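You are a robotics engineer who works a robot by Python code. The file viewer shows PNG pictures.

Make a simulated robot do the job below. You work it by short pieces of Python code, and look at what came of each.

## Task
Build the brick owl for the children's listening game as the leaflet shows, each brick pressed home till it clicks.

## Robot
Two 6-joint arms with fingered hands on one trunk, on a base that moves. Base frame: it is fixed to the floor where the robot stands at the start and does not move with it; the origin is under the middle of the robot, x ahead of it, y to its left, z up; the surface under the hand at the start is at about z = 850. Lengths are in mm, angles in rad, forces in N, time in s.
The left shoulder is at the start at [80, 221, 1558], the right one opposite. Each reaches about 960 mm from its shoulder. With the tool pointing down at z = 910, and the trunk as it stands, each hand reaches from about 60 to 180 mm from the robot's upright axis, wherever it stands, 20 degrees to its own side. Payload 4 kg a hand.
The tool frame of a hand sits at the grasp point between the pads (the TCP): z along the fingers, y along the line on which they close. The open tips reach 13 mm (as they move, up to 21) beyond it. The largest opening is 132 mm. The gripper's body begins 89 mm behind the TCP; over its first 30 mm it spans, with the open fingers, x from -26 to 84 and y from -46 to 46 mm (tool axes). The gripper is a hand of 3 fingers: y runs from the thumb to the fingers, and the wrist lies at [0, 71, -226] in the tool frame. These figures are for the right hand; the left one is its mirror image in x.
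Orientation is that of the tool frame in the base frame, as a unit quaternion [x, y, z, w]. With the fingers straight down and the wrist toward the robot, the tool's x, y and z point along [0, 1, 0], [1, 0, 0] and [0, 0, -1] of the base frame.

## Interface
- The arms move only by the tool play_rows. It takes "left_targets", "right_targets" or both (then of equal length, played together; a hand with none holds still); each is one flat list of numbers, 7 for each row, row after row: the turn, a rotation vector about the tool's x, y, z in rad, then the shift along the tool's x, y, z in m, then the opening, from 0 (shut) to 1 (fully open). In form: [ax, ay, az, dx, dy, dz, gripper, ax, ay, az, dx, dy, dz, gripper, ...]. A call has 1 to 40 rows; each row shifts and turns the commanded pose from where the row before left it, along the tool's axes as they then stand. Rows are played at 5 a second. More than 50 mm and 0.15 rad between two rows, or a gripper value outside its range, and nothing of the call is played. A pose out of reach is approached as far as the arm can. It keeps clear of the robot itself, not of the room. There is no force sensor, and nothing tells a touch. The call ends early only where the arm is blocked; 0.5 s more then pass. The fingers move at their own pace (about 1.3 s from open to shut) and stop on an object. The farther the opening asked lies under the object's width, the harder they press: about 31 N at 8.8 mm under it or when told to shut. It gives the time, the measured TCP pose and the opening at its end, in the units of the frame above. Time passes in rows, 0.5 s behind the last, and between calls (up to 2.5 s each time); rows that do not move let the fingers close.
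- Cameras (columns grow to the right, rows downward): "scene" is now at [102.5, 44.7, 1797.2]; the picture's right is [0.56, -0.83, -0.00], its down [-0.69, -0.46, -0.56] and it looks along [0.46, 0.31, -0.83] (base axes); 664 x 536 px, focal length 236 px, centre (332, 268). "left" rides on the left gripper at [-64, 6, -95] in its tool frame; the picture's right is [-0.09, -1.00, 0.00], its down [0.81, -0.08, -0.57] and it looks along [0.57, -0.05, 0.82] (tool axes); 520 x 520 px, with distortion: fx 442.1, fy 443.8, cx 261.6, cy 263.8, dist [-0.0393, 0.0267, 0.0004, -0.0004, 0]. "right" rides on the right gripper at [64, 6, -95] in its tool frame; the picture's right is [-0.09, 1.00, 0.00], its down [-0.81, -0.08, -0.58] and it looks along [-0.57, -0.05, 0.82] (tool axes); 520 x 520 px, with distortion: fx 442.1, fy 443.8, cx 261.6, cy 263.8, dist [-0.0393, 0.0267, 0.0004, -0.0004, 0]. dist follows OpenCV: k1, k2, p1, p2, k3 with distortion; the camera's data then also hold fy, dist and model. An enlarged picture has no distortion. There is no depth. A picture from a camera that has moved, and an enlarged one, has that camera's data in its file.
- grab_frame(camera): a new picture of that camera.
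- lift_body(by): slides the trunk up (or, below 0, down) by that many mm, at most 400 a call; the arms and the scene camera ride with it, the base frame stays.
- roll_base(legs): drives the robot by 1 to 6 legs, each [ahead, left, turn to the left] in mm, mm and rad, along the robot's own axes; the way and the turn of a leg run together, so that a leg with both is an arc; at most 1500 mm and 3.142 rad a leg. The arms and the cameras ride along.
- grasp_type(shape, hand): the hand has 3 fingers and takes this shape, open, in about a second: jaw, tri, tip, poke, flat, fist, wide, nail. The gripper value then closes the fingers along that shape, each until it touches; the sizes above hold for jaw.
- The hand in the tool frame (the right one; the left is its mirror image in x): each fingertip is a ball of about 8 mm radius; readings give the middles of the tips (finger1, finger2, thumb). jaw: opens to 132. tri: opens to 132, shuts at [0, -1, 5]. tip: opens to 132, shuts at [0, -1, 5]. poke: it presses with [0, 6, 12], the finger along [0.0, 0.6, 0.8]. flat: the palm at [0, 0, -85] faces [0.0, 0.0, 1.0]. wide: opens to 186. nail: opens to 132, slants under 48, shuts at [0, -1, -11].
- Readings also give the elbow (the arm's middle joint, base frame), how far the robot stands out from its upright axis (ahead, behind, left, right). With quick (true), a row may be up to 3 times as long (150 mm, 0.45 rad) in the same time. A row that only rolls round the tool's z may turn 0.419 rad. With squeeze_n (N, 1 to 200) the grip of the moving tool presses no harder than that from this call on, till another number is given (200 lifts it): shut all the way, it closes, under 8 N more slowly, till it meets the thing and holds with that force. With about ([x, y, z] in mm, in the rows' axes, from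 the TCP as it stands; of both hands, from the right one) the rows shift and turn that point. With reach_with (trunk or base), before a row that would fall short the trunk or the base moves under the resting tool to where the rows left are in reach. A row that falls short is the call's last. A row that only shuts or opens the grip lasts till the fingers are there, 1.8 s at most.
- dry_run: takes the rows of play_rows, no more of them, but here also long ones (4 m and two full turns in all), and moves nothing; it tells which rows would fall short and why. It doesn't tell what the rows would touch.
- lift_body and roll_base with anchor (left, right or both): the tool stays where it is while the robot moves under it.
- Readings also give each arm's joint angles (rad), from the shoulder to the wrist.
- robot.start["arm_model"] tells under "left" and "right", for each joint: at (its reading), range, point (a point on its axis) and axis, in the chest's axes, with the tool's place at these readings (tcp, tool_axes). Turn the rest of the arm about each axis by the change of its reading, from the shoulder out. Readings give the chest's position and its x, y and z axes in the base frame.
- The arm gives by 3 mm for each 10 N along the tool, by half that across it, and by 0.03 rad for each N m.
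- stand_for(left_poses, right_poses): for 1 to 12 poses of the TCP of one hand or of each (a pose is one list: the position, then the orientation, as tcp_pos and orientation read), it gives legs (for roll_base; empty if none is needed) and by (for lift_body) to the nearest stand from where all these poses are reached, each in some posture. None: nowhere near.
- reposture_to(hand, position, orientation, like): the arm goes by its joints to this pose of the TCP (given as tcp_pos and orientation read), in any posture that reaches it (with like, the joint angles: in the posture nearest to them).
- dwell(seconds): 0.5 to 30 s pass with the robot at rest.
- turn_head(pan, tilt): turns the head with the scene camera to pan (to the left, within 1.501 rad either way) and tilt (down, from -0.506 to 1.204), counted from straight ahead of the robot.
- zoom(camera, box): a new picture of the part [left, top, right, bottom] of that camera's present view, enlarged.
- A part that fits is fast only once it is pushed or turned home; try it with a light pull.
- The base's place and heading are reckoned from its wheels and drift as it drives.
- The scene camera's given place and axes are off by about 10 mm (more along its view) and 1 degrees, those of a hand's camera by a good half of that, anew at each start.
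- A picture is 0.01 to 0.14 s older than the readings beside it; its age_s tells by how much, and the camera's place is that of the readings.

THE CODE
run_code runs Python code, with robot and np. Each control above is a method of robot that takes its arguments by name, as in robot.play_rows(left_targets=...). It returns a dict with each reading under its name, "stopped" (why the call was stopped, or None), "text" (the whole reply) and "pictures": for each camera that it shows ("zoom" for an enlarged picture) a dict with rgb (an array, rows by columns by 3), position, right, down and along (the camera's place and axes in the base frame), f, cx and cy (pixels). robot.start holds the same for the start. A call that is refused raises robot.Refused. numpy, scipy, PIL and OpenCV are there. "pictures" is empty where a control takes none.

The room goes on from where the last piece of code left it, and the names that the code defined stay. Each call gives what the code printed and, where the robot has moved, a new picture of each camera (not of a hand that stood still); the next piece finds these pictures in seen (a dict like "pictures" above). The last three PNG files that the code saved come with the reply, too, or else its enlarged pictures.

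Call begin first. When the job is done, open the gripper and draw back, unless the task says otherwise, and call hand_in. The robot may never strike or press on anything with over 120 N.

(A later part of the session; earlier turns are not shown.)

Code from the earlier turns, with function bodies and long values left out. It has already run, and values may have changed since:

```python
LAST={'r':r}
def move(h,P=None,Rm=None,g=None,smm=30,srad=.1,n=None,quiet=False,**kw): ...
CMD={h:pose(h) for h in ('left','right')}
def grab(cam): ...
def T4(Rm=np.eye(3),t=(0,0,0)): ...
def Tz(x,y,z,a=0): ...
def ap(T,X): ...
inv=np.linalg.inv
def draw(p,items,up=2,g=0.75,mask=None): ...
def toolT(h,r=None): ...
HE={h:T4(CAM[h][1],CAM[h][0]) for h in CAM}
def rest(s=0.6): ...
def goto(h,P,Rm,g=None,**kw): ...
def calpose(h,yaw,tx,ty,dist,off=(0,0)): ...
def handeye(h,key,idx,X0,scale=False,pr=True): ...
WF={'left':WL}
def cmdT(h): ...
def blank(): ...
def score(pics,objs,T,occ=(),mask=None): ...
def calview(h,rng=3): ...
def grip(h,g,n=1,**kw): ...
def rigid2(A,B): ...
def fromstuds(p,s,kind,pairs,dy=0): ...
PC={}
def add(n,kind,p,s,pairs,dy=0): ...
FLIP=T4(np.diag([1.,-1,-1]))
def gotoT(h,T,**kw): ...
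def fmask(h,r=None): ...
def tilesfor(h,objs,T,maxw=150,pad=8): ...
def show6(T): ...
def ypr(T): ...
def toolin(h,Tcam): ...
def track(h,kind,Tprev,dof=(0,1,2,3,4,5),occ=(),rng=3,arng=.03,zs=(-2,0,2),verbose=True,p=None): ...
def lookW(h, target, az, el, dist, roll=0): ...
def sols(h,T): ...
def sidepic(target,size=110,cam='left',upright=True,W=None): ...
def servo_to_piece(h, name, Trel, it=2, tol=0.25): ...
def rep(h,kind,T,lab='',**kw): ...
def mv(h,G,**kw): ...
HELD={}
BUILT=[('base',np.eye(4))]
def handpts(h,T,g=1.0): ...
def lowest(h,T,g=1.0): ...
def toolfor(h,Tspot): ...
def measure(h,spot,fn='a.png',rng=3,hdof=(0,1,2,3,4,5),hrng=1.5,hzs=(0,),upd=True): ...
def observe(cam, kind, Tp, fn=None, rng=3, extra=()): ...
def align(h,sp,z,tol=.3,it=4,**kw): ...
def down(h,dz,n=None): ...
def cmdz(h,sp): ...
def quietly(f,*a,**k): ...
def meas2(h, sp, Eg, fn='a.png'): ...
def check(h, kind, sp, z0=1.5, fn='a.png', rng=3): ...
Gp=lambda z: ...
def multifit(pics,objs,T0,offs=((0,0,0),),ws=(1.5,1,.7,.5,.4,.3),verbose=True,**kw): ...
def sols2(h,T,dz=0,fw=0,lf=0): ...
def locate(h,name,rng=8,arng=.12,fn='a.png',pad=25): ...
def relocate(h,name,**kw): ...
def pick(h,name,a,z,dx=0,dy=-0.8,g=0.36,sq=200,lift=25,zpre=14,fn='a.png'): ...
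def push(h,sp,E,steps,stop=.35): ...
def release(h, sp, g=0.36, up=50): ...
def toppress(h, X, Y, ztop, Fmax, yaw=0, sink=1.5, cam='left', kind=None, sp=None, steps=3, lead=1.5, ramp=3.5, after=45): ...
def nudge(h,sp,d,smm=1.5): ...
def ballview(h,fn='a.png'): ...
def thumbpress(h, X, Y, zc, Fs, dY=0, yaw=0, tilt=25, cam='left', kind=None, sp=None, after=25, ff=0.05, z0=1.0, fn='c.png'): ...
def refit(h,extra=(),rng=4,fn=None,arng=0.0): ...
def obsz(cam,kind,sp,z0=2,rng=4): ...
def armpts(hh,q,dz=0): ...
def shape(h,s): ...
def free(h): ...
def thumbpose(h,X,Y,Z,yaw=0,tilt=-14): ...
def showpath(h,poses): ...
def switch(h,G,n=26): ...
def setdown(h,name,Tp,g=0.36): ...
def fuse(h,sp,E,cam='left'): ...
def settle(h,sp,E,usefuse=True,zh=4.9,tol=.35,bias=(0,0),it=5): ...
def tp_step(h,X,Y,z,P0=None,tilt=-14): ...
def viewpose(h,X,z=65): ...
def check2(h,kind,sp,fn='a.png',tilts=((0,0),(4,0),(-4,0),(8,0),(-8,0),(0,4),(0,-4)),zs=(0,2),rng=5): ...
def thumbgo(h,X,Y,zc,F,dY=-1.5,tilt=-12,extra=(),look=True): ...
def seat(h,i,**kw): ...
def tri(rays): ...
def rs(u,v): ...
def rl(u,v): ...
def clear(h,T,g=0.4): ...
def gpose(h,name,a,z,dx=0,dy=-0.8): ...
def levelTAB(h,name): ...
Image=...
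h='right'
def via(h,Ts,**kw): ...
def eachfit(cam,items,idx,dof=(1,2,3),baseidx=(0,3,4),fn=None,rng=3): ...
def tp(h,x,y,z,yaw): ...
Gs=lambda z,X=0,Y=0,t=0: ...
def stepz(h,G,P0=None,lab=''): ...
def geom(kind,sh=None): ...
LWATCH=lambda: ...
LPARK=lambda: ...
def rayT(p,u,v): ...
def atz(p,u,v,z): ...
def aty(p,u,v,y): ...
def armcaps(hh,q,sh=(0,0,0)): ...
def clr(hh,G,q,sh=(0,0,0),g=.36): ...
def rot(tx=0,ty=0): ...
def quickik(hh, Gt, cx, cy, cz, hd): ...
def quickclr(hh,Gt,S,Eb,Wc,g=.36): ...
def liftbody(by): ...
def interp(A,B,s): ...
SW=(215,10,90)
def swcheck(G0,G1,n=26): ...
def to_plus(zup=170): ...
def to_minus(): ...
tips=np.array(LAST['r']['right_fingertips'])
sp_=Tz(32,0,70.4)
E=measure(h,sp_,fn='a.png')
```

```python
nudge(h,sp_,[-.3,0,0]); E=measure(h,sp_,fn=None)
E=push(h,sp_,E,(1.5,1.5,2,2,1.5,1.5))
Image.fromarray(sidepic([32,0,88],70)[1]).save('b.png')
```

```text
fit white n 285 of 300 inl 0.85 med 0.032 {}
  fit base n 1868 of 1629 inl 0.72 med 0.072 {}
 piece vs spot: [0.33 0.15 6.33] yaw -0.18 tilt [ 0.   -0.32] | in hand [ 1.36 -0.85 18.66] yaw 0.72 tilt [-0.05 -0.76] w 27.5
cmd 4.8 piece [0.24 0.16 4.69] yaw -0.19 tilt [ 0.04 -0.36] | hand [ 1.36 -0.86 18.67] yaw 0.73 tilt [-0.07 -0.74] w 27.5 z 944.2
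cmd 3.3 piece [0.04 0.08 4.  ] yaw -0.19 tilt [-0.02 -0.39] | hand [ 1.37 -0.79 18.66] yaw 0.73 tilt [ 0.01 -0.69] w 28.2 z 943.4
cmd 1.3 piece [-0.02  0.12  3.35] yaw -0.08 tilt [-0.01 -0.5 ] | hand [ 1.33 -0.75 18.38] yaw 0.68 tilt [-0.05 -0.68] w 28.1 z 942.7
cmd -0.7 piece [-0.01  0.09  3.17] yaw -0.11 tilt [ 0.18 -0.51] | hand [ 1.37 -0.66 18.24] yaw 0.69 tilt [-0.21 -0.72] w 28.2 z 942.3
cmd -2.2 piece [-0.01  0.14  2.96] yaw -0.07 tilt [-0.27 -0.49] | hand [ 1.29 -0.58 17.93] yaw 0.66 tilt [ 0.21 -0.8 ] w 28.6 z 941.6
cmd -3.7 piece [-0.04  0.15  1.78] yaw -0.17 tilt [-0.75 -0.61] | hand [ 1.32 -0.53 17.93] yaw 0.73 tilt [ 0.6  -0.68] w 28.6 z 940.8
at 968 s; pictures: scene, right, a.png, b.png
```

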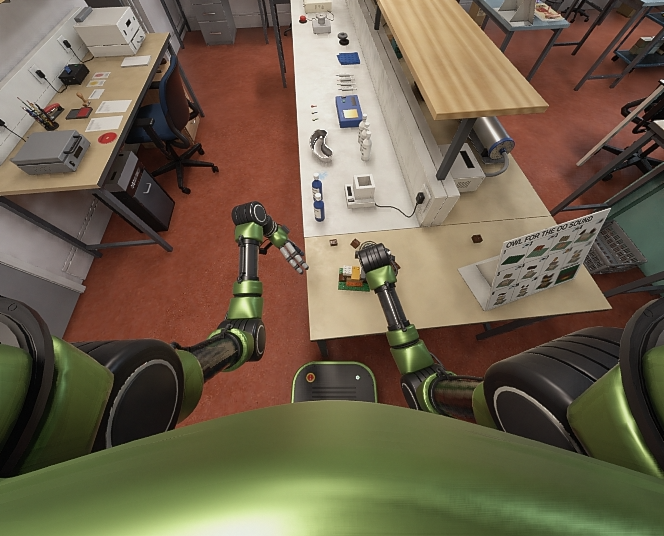

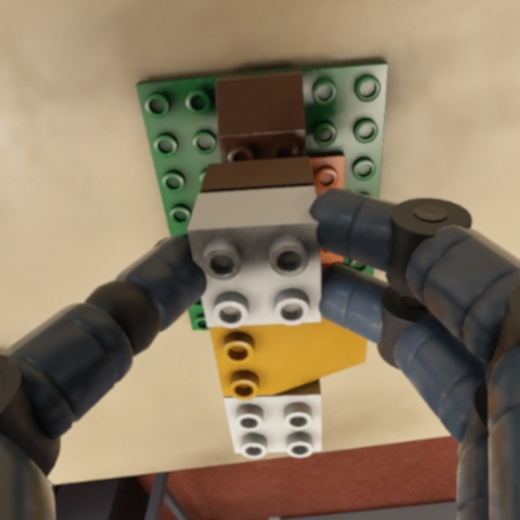

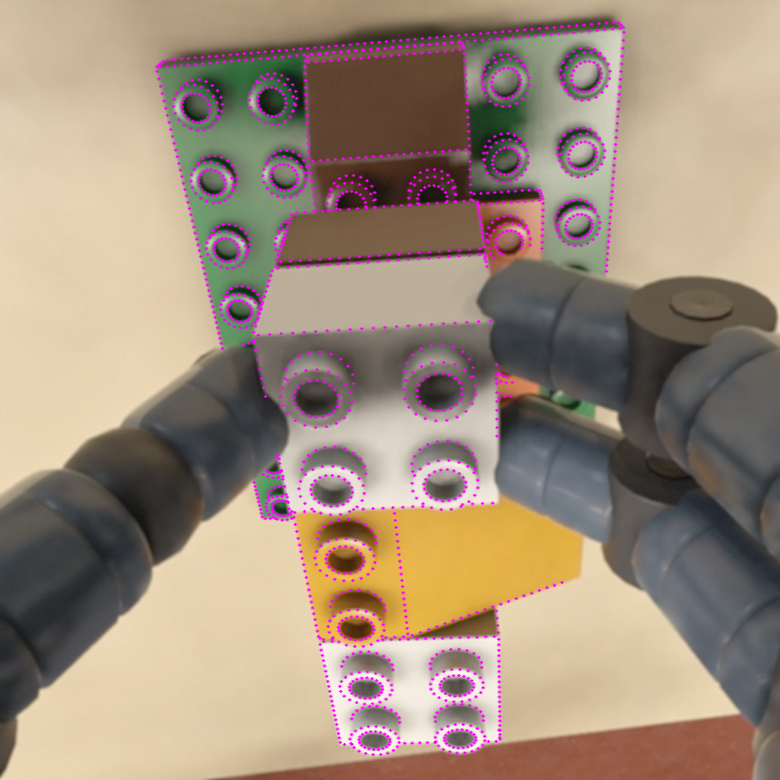

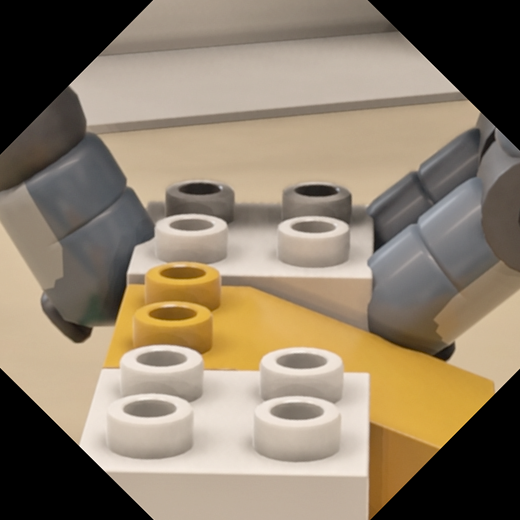

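```python
for dz in (1.5,1.5):
    down(h,dz); E=meas2(h,sp_,E,fn=None)
    if E[2,3]<.3: break
im1=sidepic([32,0,88],60)[1]
release(h,sp_,g=0.36,up=35); rest(.5); HELD.pop(h,None)
E=check2(h,'white',sp_,fn='a.png',tilts=((0,0),(2,0),(-2,0),(0,2),(0,-2)),zs=(0,1))
E=check2('left','white',sp_,fn=None,tilts=((0,0),(2,0),(-2,0)),zs=(0,1))
Image.fromarray(np.hstack([im1,sidepic([32,0,88],60)[1]])).save('b.png')
```

```text
cmd -5.2 piece [-0.01  0.17  0.79] yaw -0.16 tilt [-0.58 -0.62] | hand [ 1.33 -0.52 17.93] yaw 0.73 tilt [ 0.49 -0.64] w 28.6 z 939.6
cmd -6.7 piece [-0.1   0.25 -0.06] yaw -0.16 tilt [ 0.16 -0.42] | hand [ 1.34 -0.54 17.9 ] yaw 0.74 tilt [-0.17 -0.77] w 28.6 z 939.2
  fit base n 1929 of 2115 inl 0.52 med 0.113 {}
  frame moved [-0.51  0.08 -0.29] yaw -0.35 tilt [-0.09  0.04] | from table [-5.44 11.85 -0.53] yaw -4.03 tilt [-0.33  0.29]
  fit white n 317 of 339 inl 0.84 med 0.062 {}
 SEAT white [ 0.02 -0.    0.25] yaw 0.00 tilt [ 0.62 -0.14] corner gaps (-x-y,-x+y,+x-y,+x+y) [0.38 0.46 0.04 0.12]
  fit base n 3103 of 3161 inl 0.41 med 0.161 {}
  frame moved [-0.59  0.11  0.03] yaw -0.35 tilt [-0.01  0.04] | from table [-4.9   7.73 -5.67] yaw -4.61 tilt [ 0.52 -0.06]
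  fit white n 262 of 265 inl 0.80 med 0.069 {}
 SEAT white [-0.    0.02  0.09] yaw 0.00 tilt [-0.44  0.11] corner gaps (-x-y,-x+y,+x-y,+x+y) [ 0.   -0.06  0.24  0.18]
at 975 s; pictures: scene, right, a.png, b.png
```

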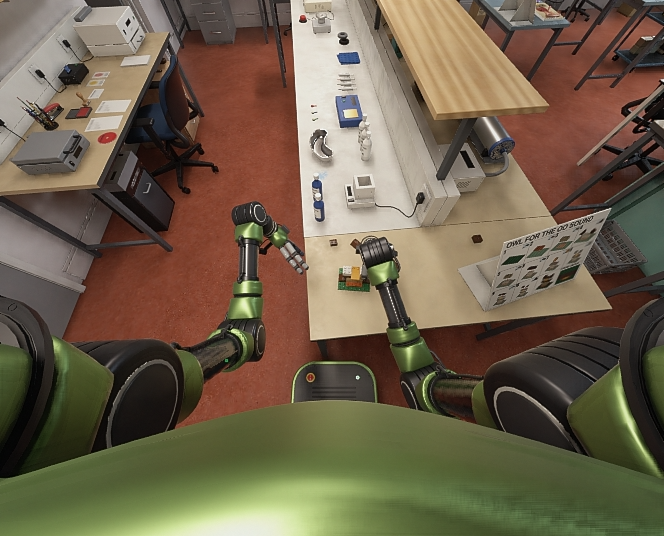

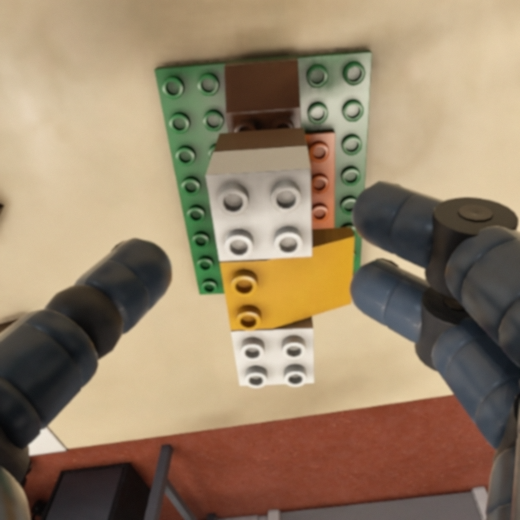

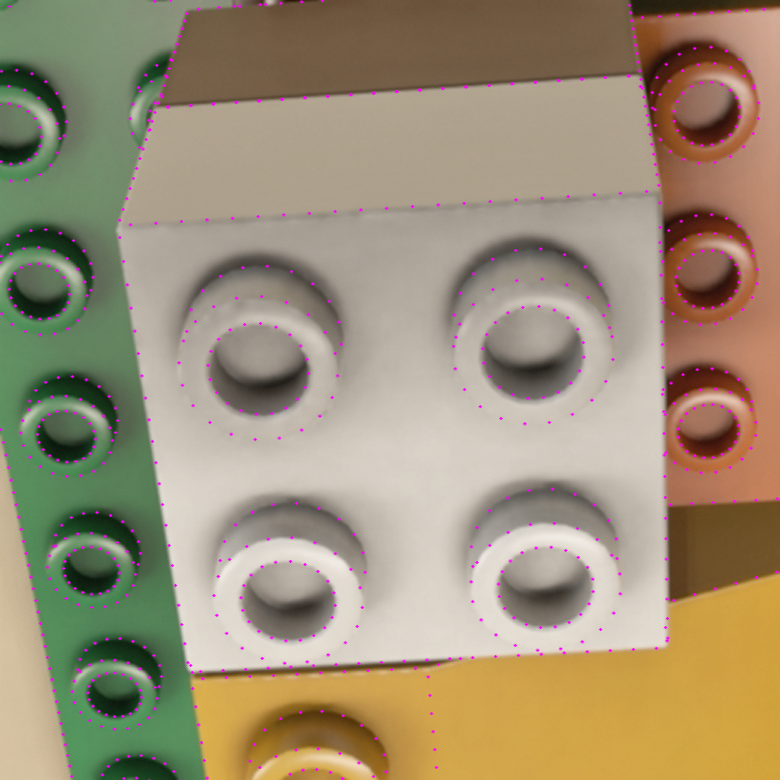

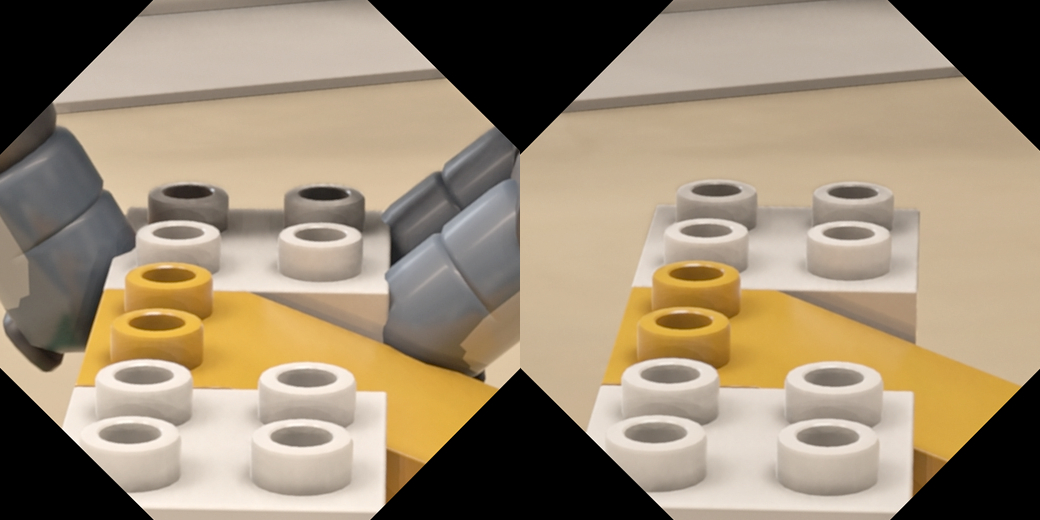

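```python
BUILT.append(('white',sp_))
mv(h,T4(t=(0,0,30))@cmdT(h),smm=12)
print(sols(h,gpose(h,'p26',0,100)),sols(h,gpose(h,'p26',0,5)))
via(h,[tp(h,130,60,150,-35),gpose(h,'p26',0,90)]); shape(h,'nail'); grip(h,.23)
via(h,[gpose(h,'p26',0,45)]); rest(.5)
p,T=locate(h,'p26',rng=6,arng=.06,fn=None,pad=15); levelTAB(h,'p26')
mv(h,gpose(h,'p26',0,18,dy=-.5),smm=8); rest(.5)
p,T=relocate(h,'p26'); print(ypr(toolin(h,T)@FLIP),LAST['r']['right_gripper_width'],LAST['r']['right_fingertips'])
Image.fromarray(draw(p,[('p26',T)],mask=fmask(h),up=1.5)).save('a.png')
```

```text
[([-0.09, 0.23, 0.0, 1.55, -0.61, -1.43, -2.08], 0.57)] [([-0.09, 0.24, 0.0, 1.26, -0.65, -1.2, -1.91], 0.8)]
right t 977.6 pos [604.9 506.6 939.8] dpos [-0.5 -1.4  1.1] drot [-0.001 -0.002 -0.005] w 48.0 q [-0.087, 0.206, 0.0, 1.557, -0.611, -1.415, -2.072] 
nail None 131.1 [[12.1, 73.2, 6.0], [-11.6, 72.4, 5.9], [0.4, -74.2, 4.4]]
right t 981.6 pos [607.1 505.9 895. ] dpos [ 1.7 -2.2  1.3] drot [-0.     0.001  0.001] w 30.6 q [-0.087, 0.208, 0.0, 1.424, -0.625, -1.311, -1.998] 
  coarse [ 0. -1.  0.] 0.0 score 0.244
  fit p26 n 734 of 810 inl 0.61 med 0.094 {}
  p26 [151.45  97.42   0.38] yaw -56.06 tilt [-0. -0.]
[ 0.65 -1.01 18.58] yaw 0.03 tilt [ 0. -0.] 30.6 [[11.7, 22.2, -11.0], [-12.3, 23.3, -10.7], [-0.5, -24.0, -12.3]]
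at 984 s; pictures: scene, right, a.png
```

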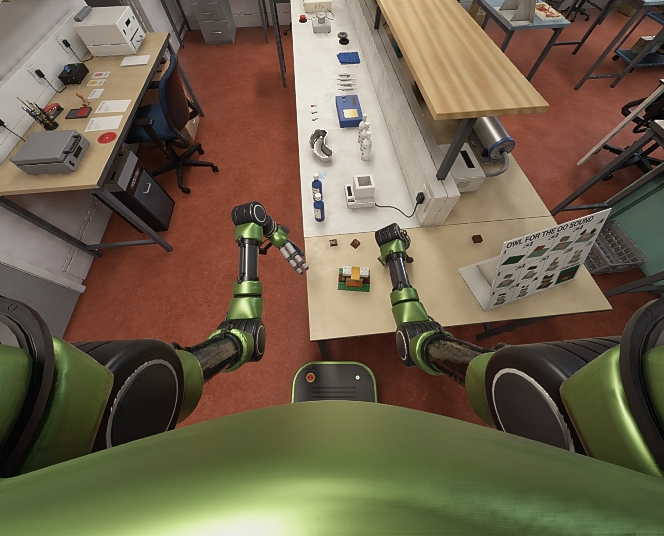

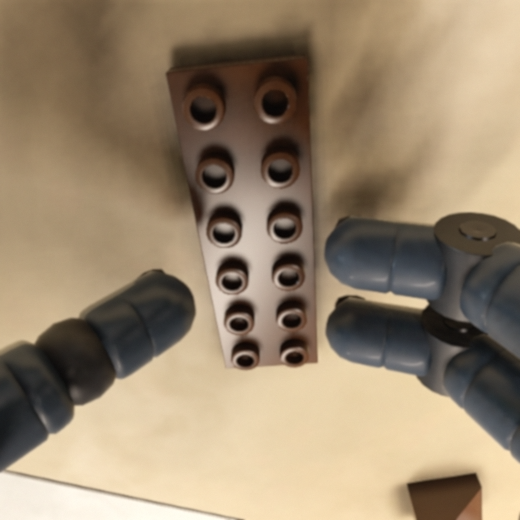

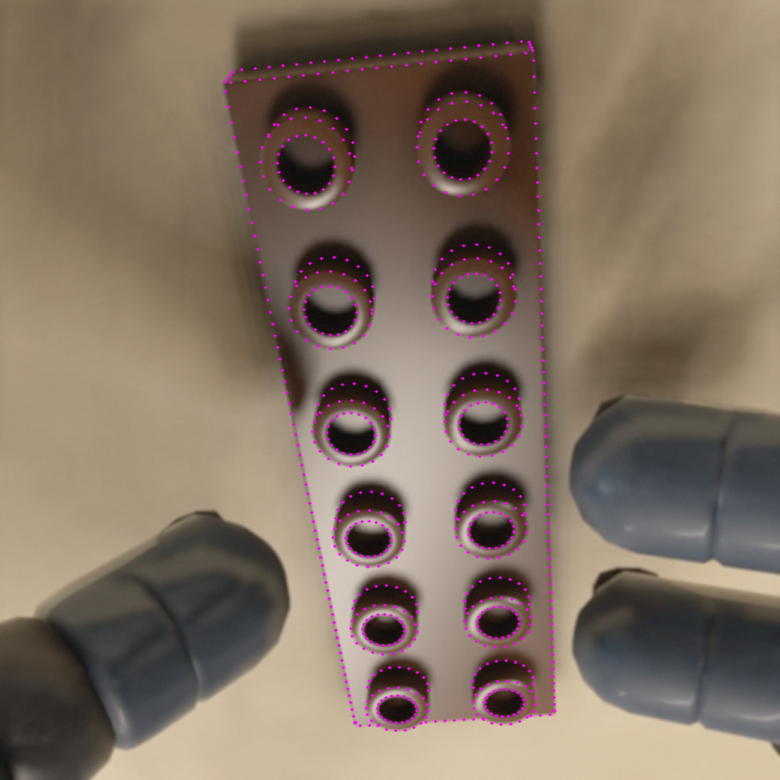

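```python
mv(h,gpose(h,'p26',0,8,dy=-.7),smm=4); rest(.5); p,T=relocate(h,'p26'); print(ypr(toolin(h,T)@FLIP))
mv(h,gpose(h,'p26',0,5.0,dy=-.7),smm=2); rest(.5); p,T=relocate(h,'p26'); print(ypr(toolin(h,T)@FLIP))
r=grip(h,0.0,squeeze_n=4); r=grip(h,0.0,2); p,T=rep(h,'p26',T,'shut')
im1=grab(h)['rgb']
move(h,CMD[h][0]+[0,0,-1],quiet=True); rest(.5); p,T=rep(h,'p26',T,'seat')
move(h,CMD[h][0]+[0,0,6],smm=2,quiet=True); rest(.5); p,T=rep(h,'p26',T,'lift',zs=(-4,-2,0,2))
rest(1.5); p,T=rep(h,'p26',T,'wait')
Image.fromarray(draw(p,[('p26',T)],mask=fmask(h),up=1.5)).save('a.png')
print(ap(inv(HE[h]@T),np.array(LAST['r']['right_fingertips'])).round(1))
Xp=(inv(WF[h])@cmdT(h)@HE[h]@T)[:3,3]; Image.fromarray(sidepic(Xp+[0,0,10],110)[1]).save('b.png')
```

```text
[ 0.03 -0.7   7.68] yaw -0.01 tilt [-0.  0.]
[ 0.14 -0.87  4.92] yaw -0.04 tilt [-0. -0.]
shut t 988.3 [ 0.07 -2.34  5.02] yaw 0.13 tilt [ 0.15 -0.36] w 14.4 [[12.1, 14.9, -9.8], [-12.0, 15.4, -10.0], [-0.5, -15.8, -12.2]] [604.0, 506.8, 855.8]
seat t 989.1 [-0.   -2.32  4.88] yaw 0.17 tilt [ 0.19 -0.33] w 14.4 [[12.0, 15.4, -11.0], [-11.8, 15.0, -11.5], [-0.5, -15.8, -12.2]] [604.0, 506.8, 855.8]
lift t 990.6 [ 0.01 -2.37  5.01] yaw 0.17 tilt [ 0.2  -0.83] w 14.3 [[12.0, 14.8, -9.5], [-11.8, 15.0, -11.5], [-0.5, -15.8, -12.2]] [604.1, 507.1, 860.2]
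wait t 992.1 [ 0.01 -2.36  5.02] yaw 0.18 tilt [ 0.15 -0.7 ] w 14.3 [[12.0, 14.8, -9.5], [-11.8, 15.0, -11.5], [-0.5, -15.8, -12.2]] [604.2, 507.1, 860.2]
[[ 12.1 -17.2  14.3]
 [-11.7 -17.5  16.4]
 [ -0.5  13.3  17.4]]
at 992 s; pictures: scene, right, a.png, b.png
```

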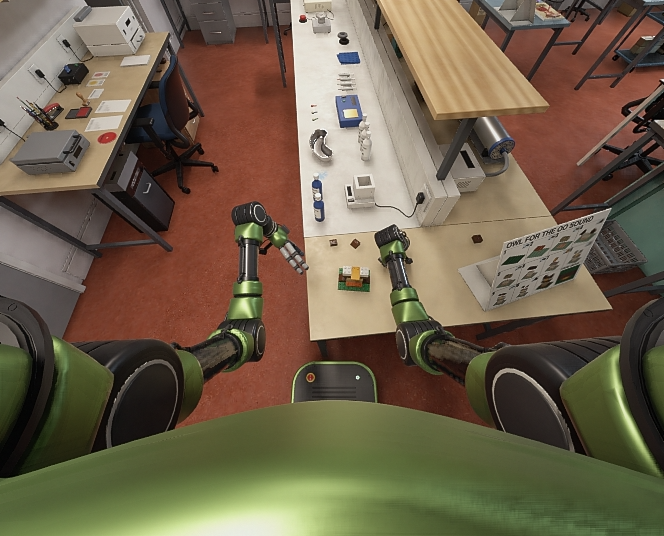

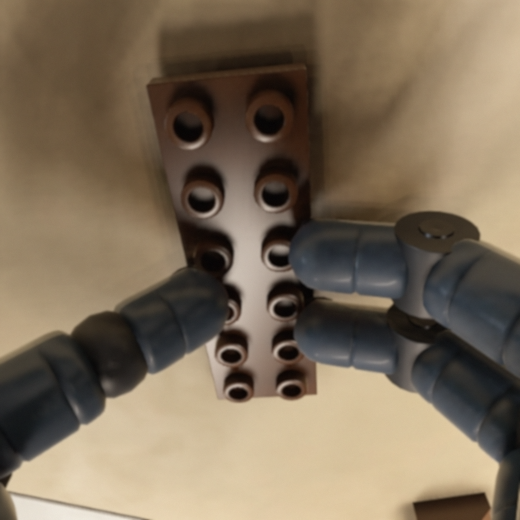

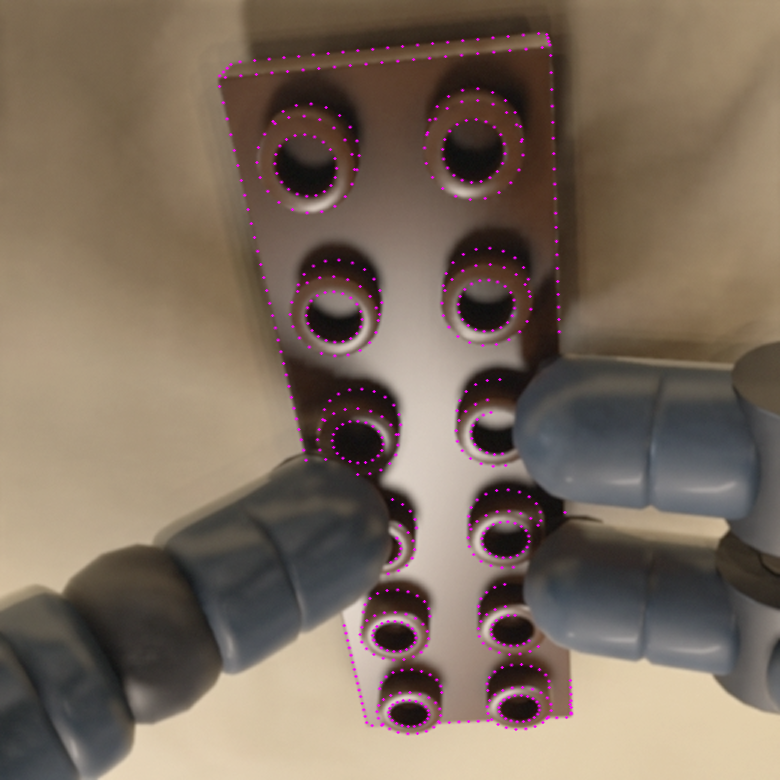

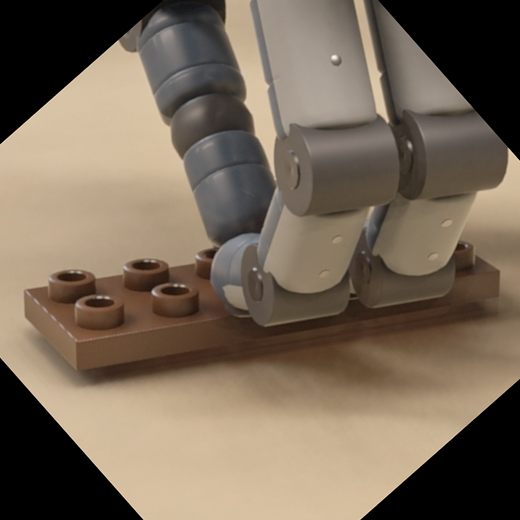

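```python
HELD[h]=('p26',HE[h]@T); sp_=Tz(0,0,89.6)
move(h,CMD[h][0]+[0,0,25],smm=5,quiet=True); rest(.5); p,T=rep(h,'p26',T,'up')
G1=toolfor(h,Tz(0,0,35)@sp_); print(sols(h,G1))
move(h,np.r_[CMD[h][0][:2],G1[2,3]],smm=10,quiet=True)
mv(h,G1,smm=10,srad=.06); mv(h,toolfor(h,Tz(0,0,20)@sp_),smm=6); rest(.5)
E=measure(h,sp_,fn='a.png',rng=4); E2=fuse(h,sp_,E)
Image.fromarray(sidepic([-20,0,105],100)[1]).save('b.png')
```

```text
up t 994.2 [-0.   -2.37  5.02] yaw 0.14 tilt [ 0.12 -0.69] w 14.3 [[12.0, 14.8, -9.5], [-11.8, 15.0, -11.5], [-0.5, -15.8, -12.2]] [603.8, 508.2, 884.2]
[([-0.41, 0.0, 0.0, 1.92, -0.32, -1.29, -2.67], 0.33)]
  fit p26 n 623 of 671 inl 0.75 med 0.069 {}
  fit base n 900 of 1269 inl 0.70 med 0.064 {}
 piece vs spot: [-0.   -0.07 19.01] yaw 0.21 tilt [0.03 0.13] | in hand [ 0.02 -2.43  5.18] yaw 0.01 tilt [-0.01 -0.64] w 13.9
  left [-1.42 -0.3  19.71] yaw 0.11 tilt [0.05 0.5 ] 
  fused [ 0.19 -0.13 19.28] yaw 0.21 tilt [0.03 0.13]
at 1002 s; pictures: scene, right, a.png, b.png
```

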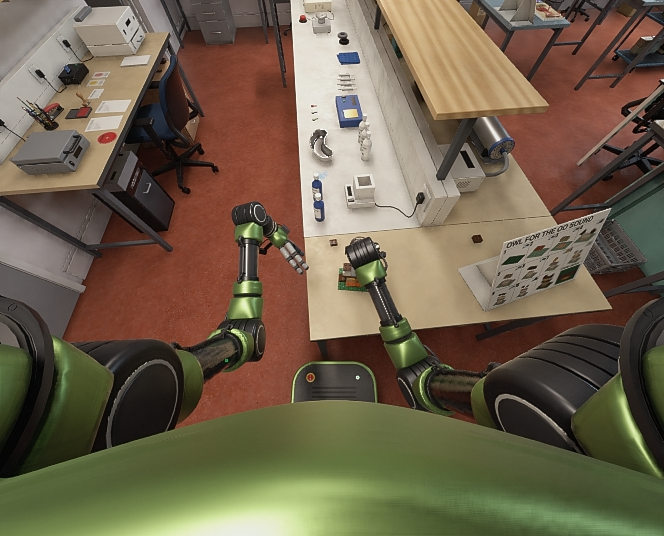

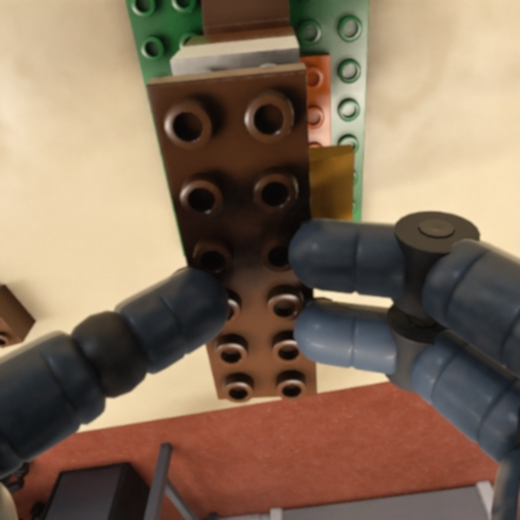

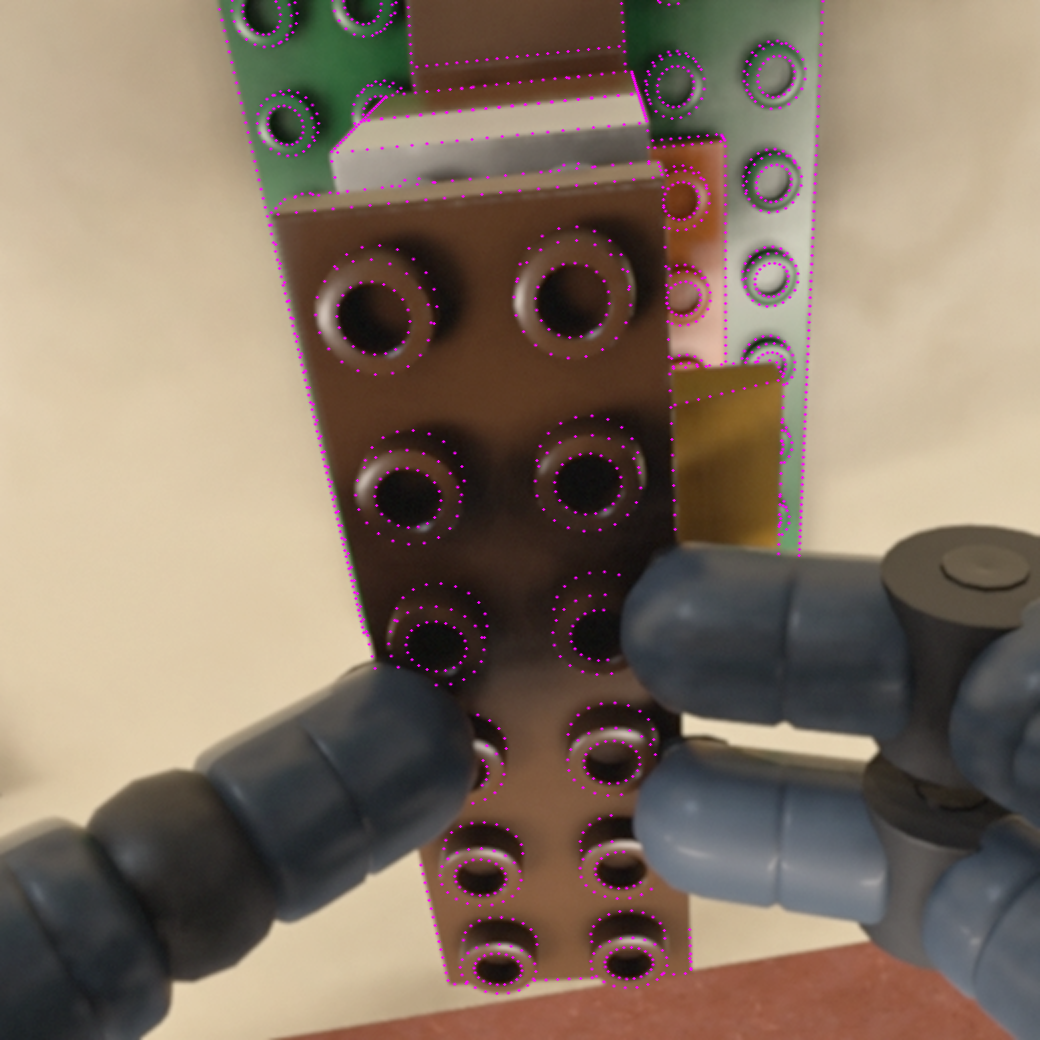

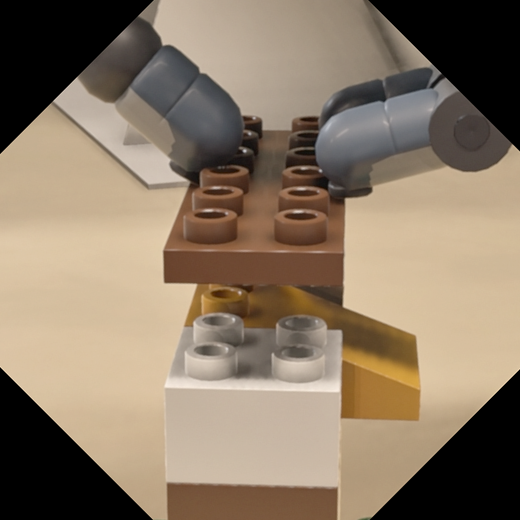

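```python
E=align(h,sp_,6.2,it=4); E2=fuse(h,sp_,E)
Image.fromarray(sidepic([-32,0,97],70)[1]).save('b.png')
```

```text
fit p26 n 626 of 672 inl 0.70 med 0.077 {}
  fit base n 988 of 1350 inl 0.68 med 0.069 {}
 piece vs spot: [ 0.06 -0.05  6.34] yaw 0.20 tilt [0.09 0.63] | in hand [ 0.03 -2.41  5.19] yaw 0.01 tilt [-0.05 -1.11] w 13.9
  left [-1.9  -0.24  7.25] yaw 0.18 tilt [0.02 0.5 ] 
  fused [ 0.24 -0.11  6.59] yaw 0.20 tilt [0.09 0.63]
at 1004 s; pictures: scene, right, b.png
```

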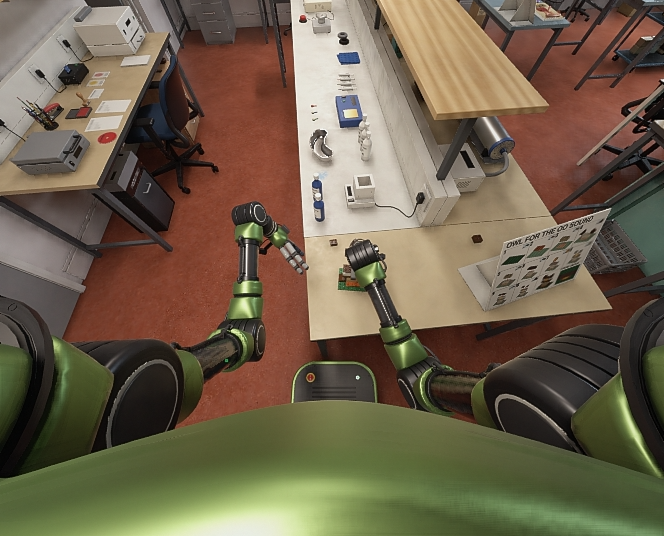

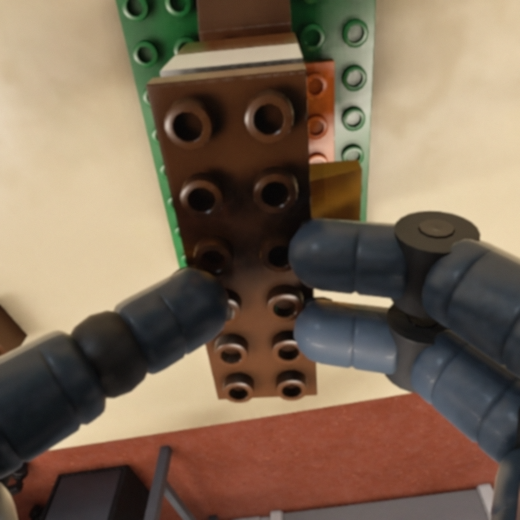

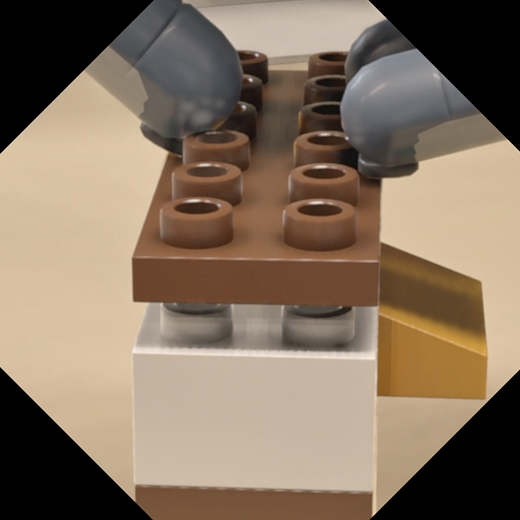

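```python
E=push(h,sp_,E,(1.5,1.5,2,2,2))
print(LAST['r']['right_fingertips'])
Image.fromarray(sidepic([-32,0,95],70)[1]).save('b.png')
```

```text
cmd 4.8 piece [ 0.35 -0.05  4.52] yaw 0.16 tilt [0.08 0.51] | hand [ 0.01 -2.41  5.12] yaw 0.04 tilt [-0.06 -0.98] w 13.9 z 948.6
cmd 3.3 piece [ 0.01 -0.12  3.54] yaw 0.02 tilt [0.16 0.09] | hand [ 0.02 -2.42  5.14] yaw 0.10 tilt [-0.05 -0.75] w 14.0 z 948.2
cmd 1.3 piece [ 0.01 -0.16  3.44] yaw 0.02 tilt [0.02 0.18] | hand [-0.01 -2.36  5.03] yaw 0.10 tilt [ 0.08 -0.85] w 14.0 z 948.0
cmd -0.7 piece [-0.05  0.05  3.29] yaw 0.07 tilt [-0.08  0.23] | hand [-0.02 -2.17  4.51] yaw 0.04 tilt [ 0.18 -0.88] w 14.2 z 947.6
cmd -2.7 piece [-0.   -0.13  3.32] yaw -0.05 tilt [-0.04  0.35] | hand [-0.08 -1.99  4.21] yaw 0.02 tilt [ 0.14 -1.29] w 14.8 z 947.3
[[12.9, 15.4, -11.2], [-11.9, 15.7, -11.1], [-0.5, -15.8, -12.2]]
at 1009 s; pictures: scene, right, a.png, b.png
```

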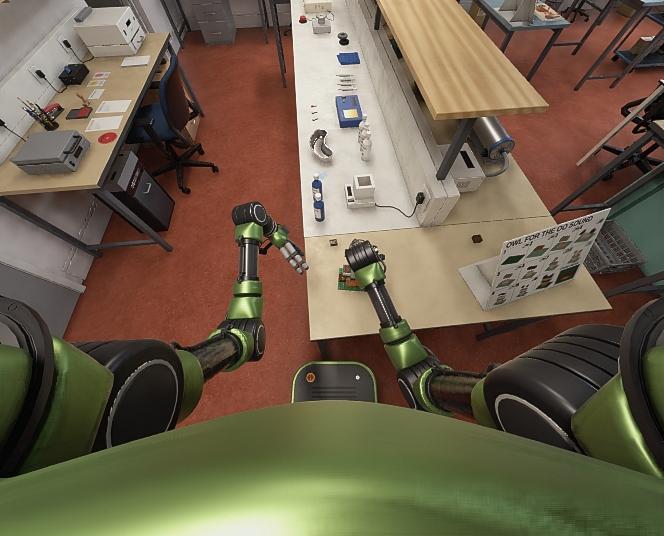

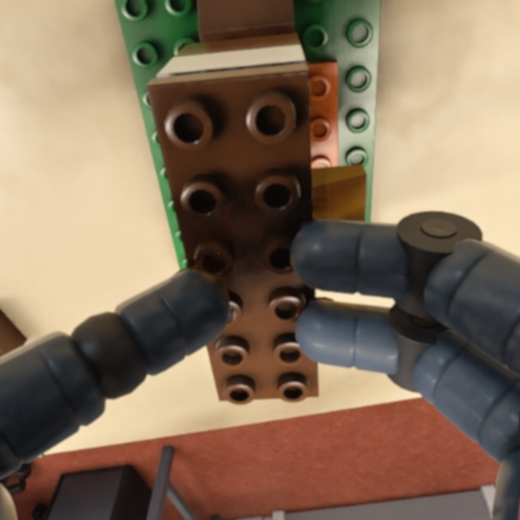

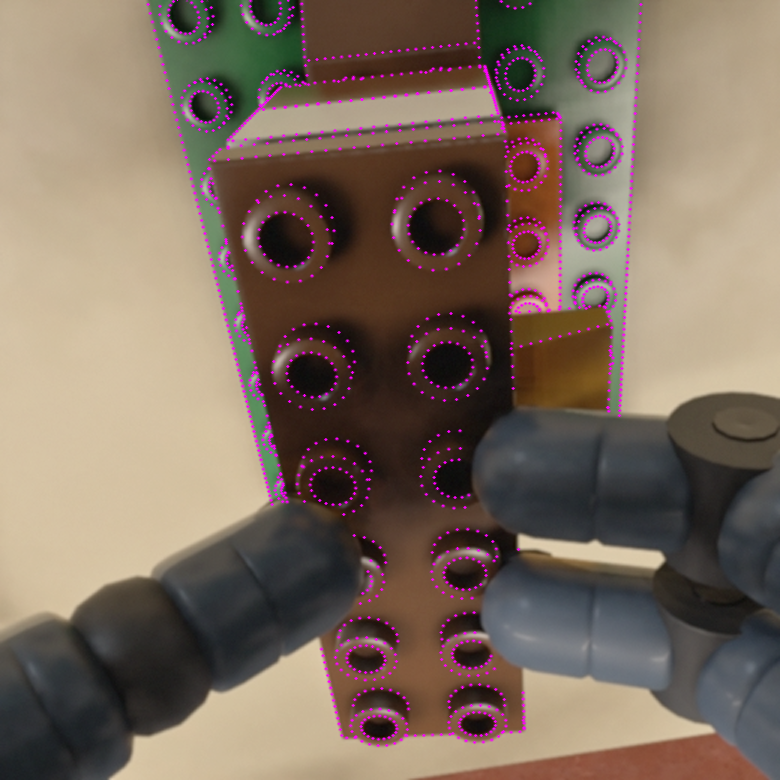

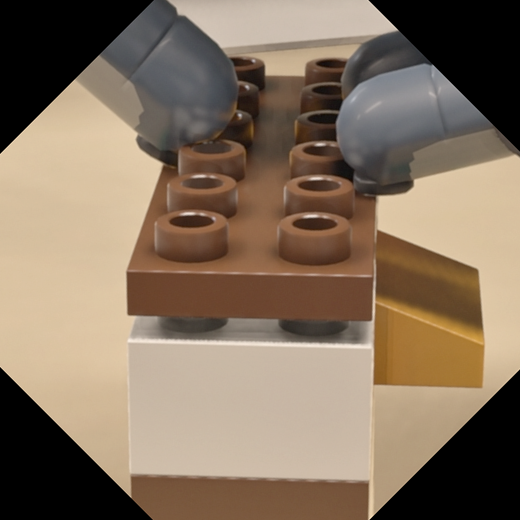

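```python
down(h,-6.0); E=meas2(h,sp_,E,fn=None)
grip(h,0.2,squeeze_n=200); move(h,CMD[h][0]+[0,0,60],smm=7,quiet=True); HELD.pop(h,None)
shape(h,'jaw'); grip(h,.36); rest(.5)
E=check2('left','p26',sp_,fn=None,tilts=((0,0),),zs=(2,3.3))
to_plus(175)
print(sols(h,Gs(175)),sols(h,Gs(105)))
Image.fromarray(sidepic([-32,0,95],70)[1]).save('b.png')
```

```text
cmd 3.3 piece [-0.07 -0.06  3.3 ] yaw 0.01 tilt [-0.09  0.38] | hand [-0.03 -2.2   4.72] yaw -0.04 tilt [ 0.12 -1.  ] w 13.7 z 947.9
jaw None 130.7 [[11.7, 72.8, 5.0], [-11.9, 73.3, 6.2], [-0.1, -74.0, 5.5]]
  fit base n 2786 of 2837 inl 0.40 med 0.169 {}
  frame moved [-0.36  0.15 -0.09] yaw 0.17 tilt [ 0.04 -0.03] | from table [-5.11  7.93 -5.81] yaw -4.40 tilt [ 0.6  -0.07]
  fit p26 n 785 of 794 inl 0.68 med 0.088 {}
 SEAT p26 [-0.   -0.    3.46] yaw -0.00 tilt [-0.26 -0.17] corner gaps (-x-y,-x+y,+x-y,+x+y) [3.2  3.29 3.63 3.73]
right t 1020.4 pos [530.3 426.6 940.3] dpos [-2.  -1.5  1.3] drot [-0.     0.004 -0.003] w 46.7 q [0.031, 0.091, 0.0, 1.705, -0.712, -1.791, -1.663] 
right t 1031.8 pos [531.5 426.8 940.2] dpos [-0.8 -1.3  1.2] drot [ 0.001  0.004 -0.002] w 46.7 q [0.368, 0.049, 0.0, 1.756, 0.689, -1.644, 1.852] 
right t 1033.0 pos [ 531.7  425.6 1024.1] dpos [-0.6 -2.3  0.1] drot [-0.    -0.     0.001] w 46.7 q [0.368, 0.086, 0.0, 1.963, 0.693, -1.778, 2.066] 
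[([-0.17, 0.15, 0.0, 1.88, 0.68, -1.76, 2.06], 0.24)] [([-0.17, 0.1, 0.0, 1.72, 0.67, -1.61, 1.93], 0.4)]
at 1033 s; pictures: scene, right, b.png
```

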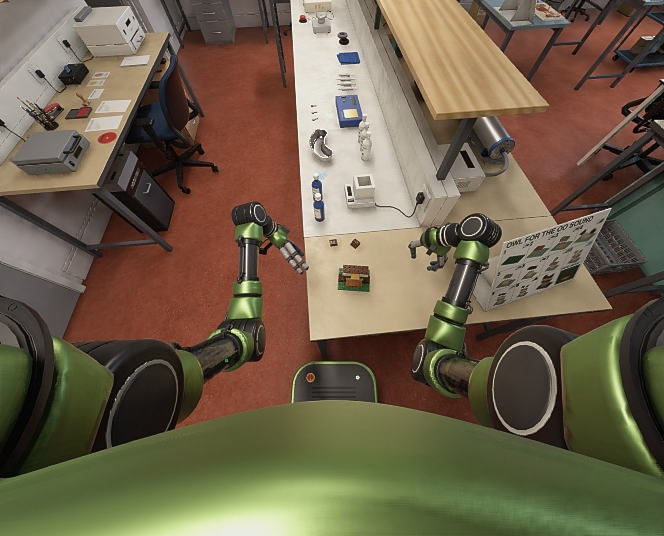

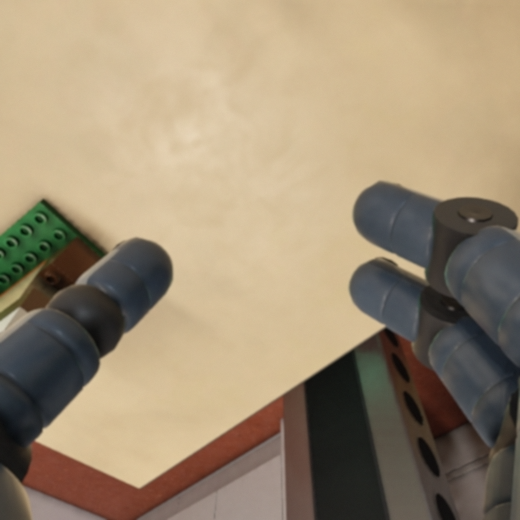

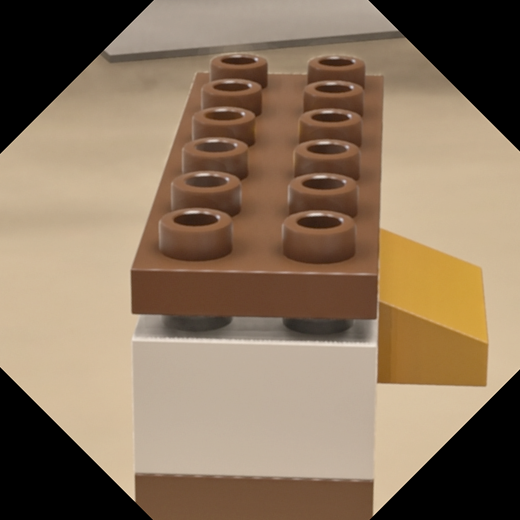

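```python
grip(h,.47); via(h,[Gs(175),Gs(140)]); rest(.5)
EX=[('p26',Tz(0,0,3.3)@sp_)]
refit(h,EX,rng=6,arng=.015); mv(h,Gs(124,0,.8,-1.2),smm=6); rest(.5); refit(h,EX,rng=3)
P0=stepz(h,Gs(120.5,0,.8,-1.2))
for dz in (3,7,11,14):
    F=stepz(h,Gs(117-dz,0,.8,-1.2),P0,str(dz)); p,E,_=obsz('left','p26',sp_,2); print(ypr(E))
Image.fromarray(sidepic([-32,0,95],80)[1]).save('b.png')
```

```text
right t 1035.7 pos [490.7 644.6 990.2] dpos [-0.4 -0.8  1.1] drot [-0.003 -0.     0.   ] w 61.5 q [-0.171, 0.11, 0.0, 1.831, 0.668, -1.693, 1.997] 
  fit base n 1814 of 1933 inl 0.47 med 0.127 {}
  frame moved [ 0.01 -1.73  0.34] yaw 0.39 tilt [0.2  0.31] | from table [-5.78 10.89  0.09] yaw -3.89 tilt [-0.05  0.24]
  fit base n 1783 of 1933 inl 0.50 med 0.119 {}
  frame moved [ 0.59  1.6  -0.04] yaw -0.05 tilt [-0.34 -0.27] | from table [-5.08 12.45  0.04] yaw -3.93 tilt [-0.41 -0.01]
  3 F~8 side [ 1.1 -1.5] rot [ 0.006  0.004 -0.002] [[12.0, 39.6, 4.8], [-11.7, 38.5, 5.0], [-0.4, -39.7, 4.2]]
   (base moved [-2.9  0.6  1.4] )[-0.   -0.01  3.15] yaw -0.01 tilt [-0.58 -0.93]
  7 F~19 side [ 0.9 -1.3] rot [ 0.01   0.006 -0.002] [[12.0, 39.6, 4.8], [-11.7, 38.5, 5.0], [-0.4, -39.7, 4.2]]
   (base moved [-2.1  1.   0.8] )[-0.   -0.    2.97] yaw -0.00 tilt [-0.72 -0.21]
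  11 F~33 side [0.5 0.2] rot [ 0.004  0.004 -0.002] [[12.0, 39.6, 4.8], [-11.7, 38.5, 5.0], [-0.4, -39.7, 4.2]]
   (base moved [ 0.   1.4 -0.3] )[0.   0.   2.21] yaw -0.01 tilt [-1.05 -0.34]
  14 F~35 side [ 0.8 -0.2] rot [ 0.004  0.006 -0.   ] [[12.0, 39.6, 4.8], [-11.7, 38.5, 5.0], [-0.4, -39.7, 4.2]]
   (base moved [-0.5  1.3 -0.2] )[-0.   -0.    0.36] yaw -0.01 tilt [-0.71 -1.41]
at 1045 s; pictures: scene, right, b.png
```

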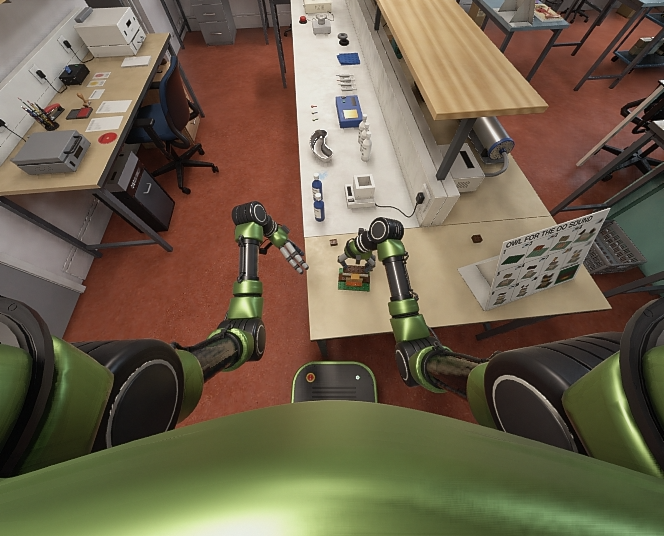

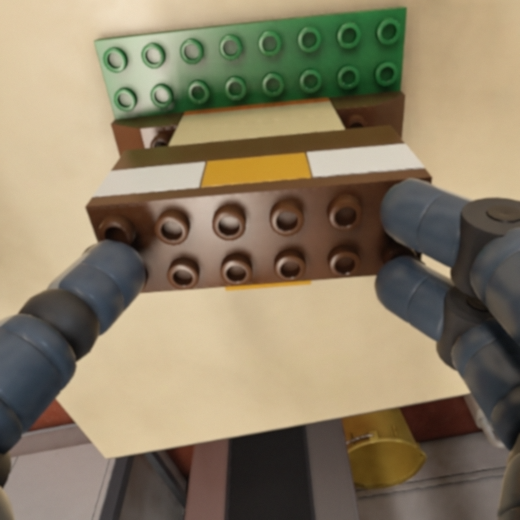

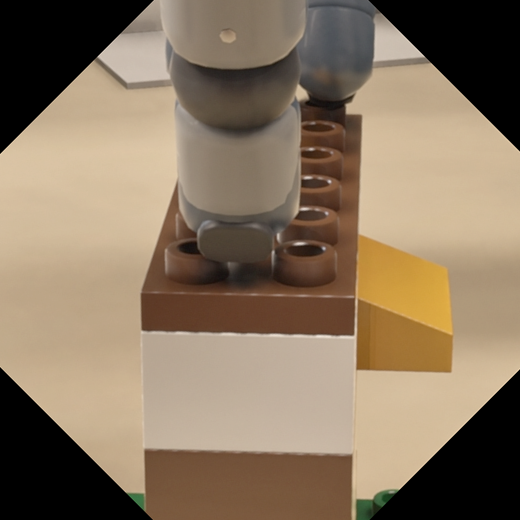

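```python
for dz in (18,22):
    F=stepz(h,Gs(117-dz,0,.5,-1.2),P0,str(dz)); p,E,_=obsz('left','p26',sp_,.5); print(ypr(E))
for dz in (15,9,4,0):
    F=stepz(h,Gs(117-dz,0,.5,-1.2),P0,str(dz)); p,E,_=obsz('left','p26',sp_,.5); print(ypr(E))
mv(h,Gs(145),smm=6); rest(.5)
E=check2(h,'p26',sp_,fn='a.png',tilts=((0,0),),zs=(0,1),rng=7)
E=check2('left','p26',sp_,fn=None,tilts=((0,0),),zs=(0,1),rng=7)
Image.fromarray(sidepic([-32,0,85],80)[1]).save('b.png')
```

```text
18 F~49 side [ 0.6 -0.8] rot [ 0.013  0.01  -0.004] [[12.0, 39.6, 4.8], [-11.7, 38.5, 5.0], [-0.2, -39.9, 4.8]]
   (base moved [-0.7  2.2 -0.7] )[-0.   0.   0.1] yaw -0.00 tilt [-0.39 -0.11]
  22 F~60 side [ 0.3 -0.8] rot [0.007 0.012 0.   ] [[12.0, 39.6, 4.8], [-11.7, 38.5, 5.0], [0.2, -39.3, 3.9]]
   (base moved [-1.1  2.7 -0.8] )[-0.   -0.    0.32] yaw -0.01 tilt [-0.75 -1.38]
  15 F~39 side [1.8 0.7] rot [ 0.012  0.006 -0.   ] [[12.5, 37.9, 6.2], [-11.8, 38.6, 6.7], [0.2, -39.3, 3.9]]
   (base moved [-3.9  1.4  0.8] )[ 0.    0.   -0.23] yaw -0.01 tilt [-0.52 -1.11]
  9 F~19 side [1.6 0.6] rot [ 0.01   0.004 -0.   ] [[12.2, 39.1, 6.1], [-11.8, 40.4, 6.2], [0.2, -39.3, 3.9]]
   (base moved [-3.4  0.9  0.9] )[ 0.    0.   -0.22] yaw -0.01 tilt [-0.46 -0.87]
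  4 F~-1 side [ 0.5 -0.5] rot [-0.     0.001 -0.   ] [[12.4, 37.8, 6.2], [-12.0, 37.8, 5.0], [0.2, -39.3, 3.9]]
   (base moved [ 9.7  1.6 -2.8] )[-0.   -0.    2.85] yaw -0.00 tilt [-0.17 -1.14]
  0 F~0 side [ 1.3 -1.1] rot [-0.     0.001 -0.   ] [[12.3, 39.2, 4.5], [-11.6, 38.5, 5.8], [0.2, -39.3, 3.9]]
   (base moved [ 6.8  1.6 -1. ] )[0.   0.   2.34] yaw -0.00 tilt [-0.26 -2.6 ]
  fit base n 1303 of 1938 inl 0.45 med 0.137 {}
  frame moved [-6.54 -0.19 -0.58] yaw -0.83 tilt [-0.33 -0.14] | from table [-11.61  12.7   -0.59] yaw -4.76 tilt [-0.75 -0.12]
  fit p26 n 480 of 854 inl 0.47 med 0.127 {}
 SEAT p26 [-0.   -0.    0.05] yaw 0.00 tilt [0.12 0.36] corner gaps (-x-y,-x+y,+x-y,+x+y) [ 0.25  0.05  0.04 -0.15]
  fit base n 2158 of 2821 inl 0.28 med 0.282 {}
  frame moved [ 1.87  0.51 -0.12] yaw -0.95 tilt [ 0.11 -0.03] | from table [-3.2   8.29 -5.95] yaw -5.36 tilt [ 0.71 -0.11]
  fit p26 n 548 of 797 inl 0.52 med 0.110 {}
 SEAT p26 [0.   0.   0.56] yaw -0.00 tilt [-0.44 -0.44] corner gaps (-x-y,-x+y,+x-y,+x+y) [0.07 0.32 0.8  1.04]
at 1056 s; pictures: scene, right, a.png, b.png
```

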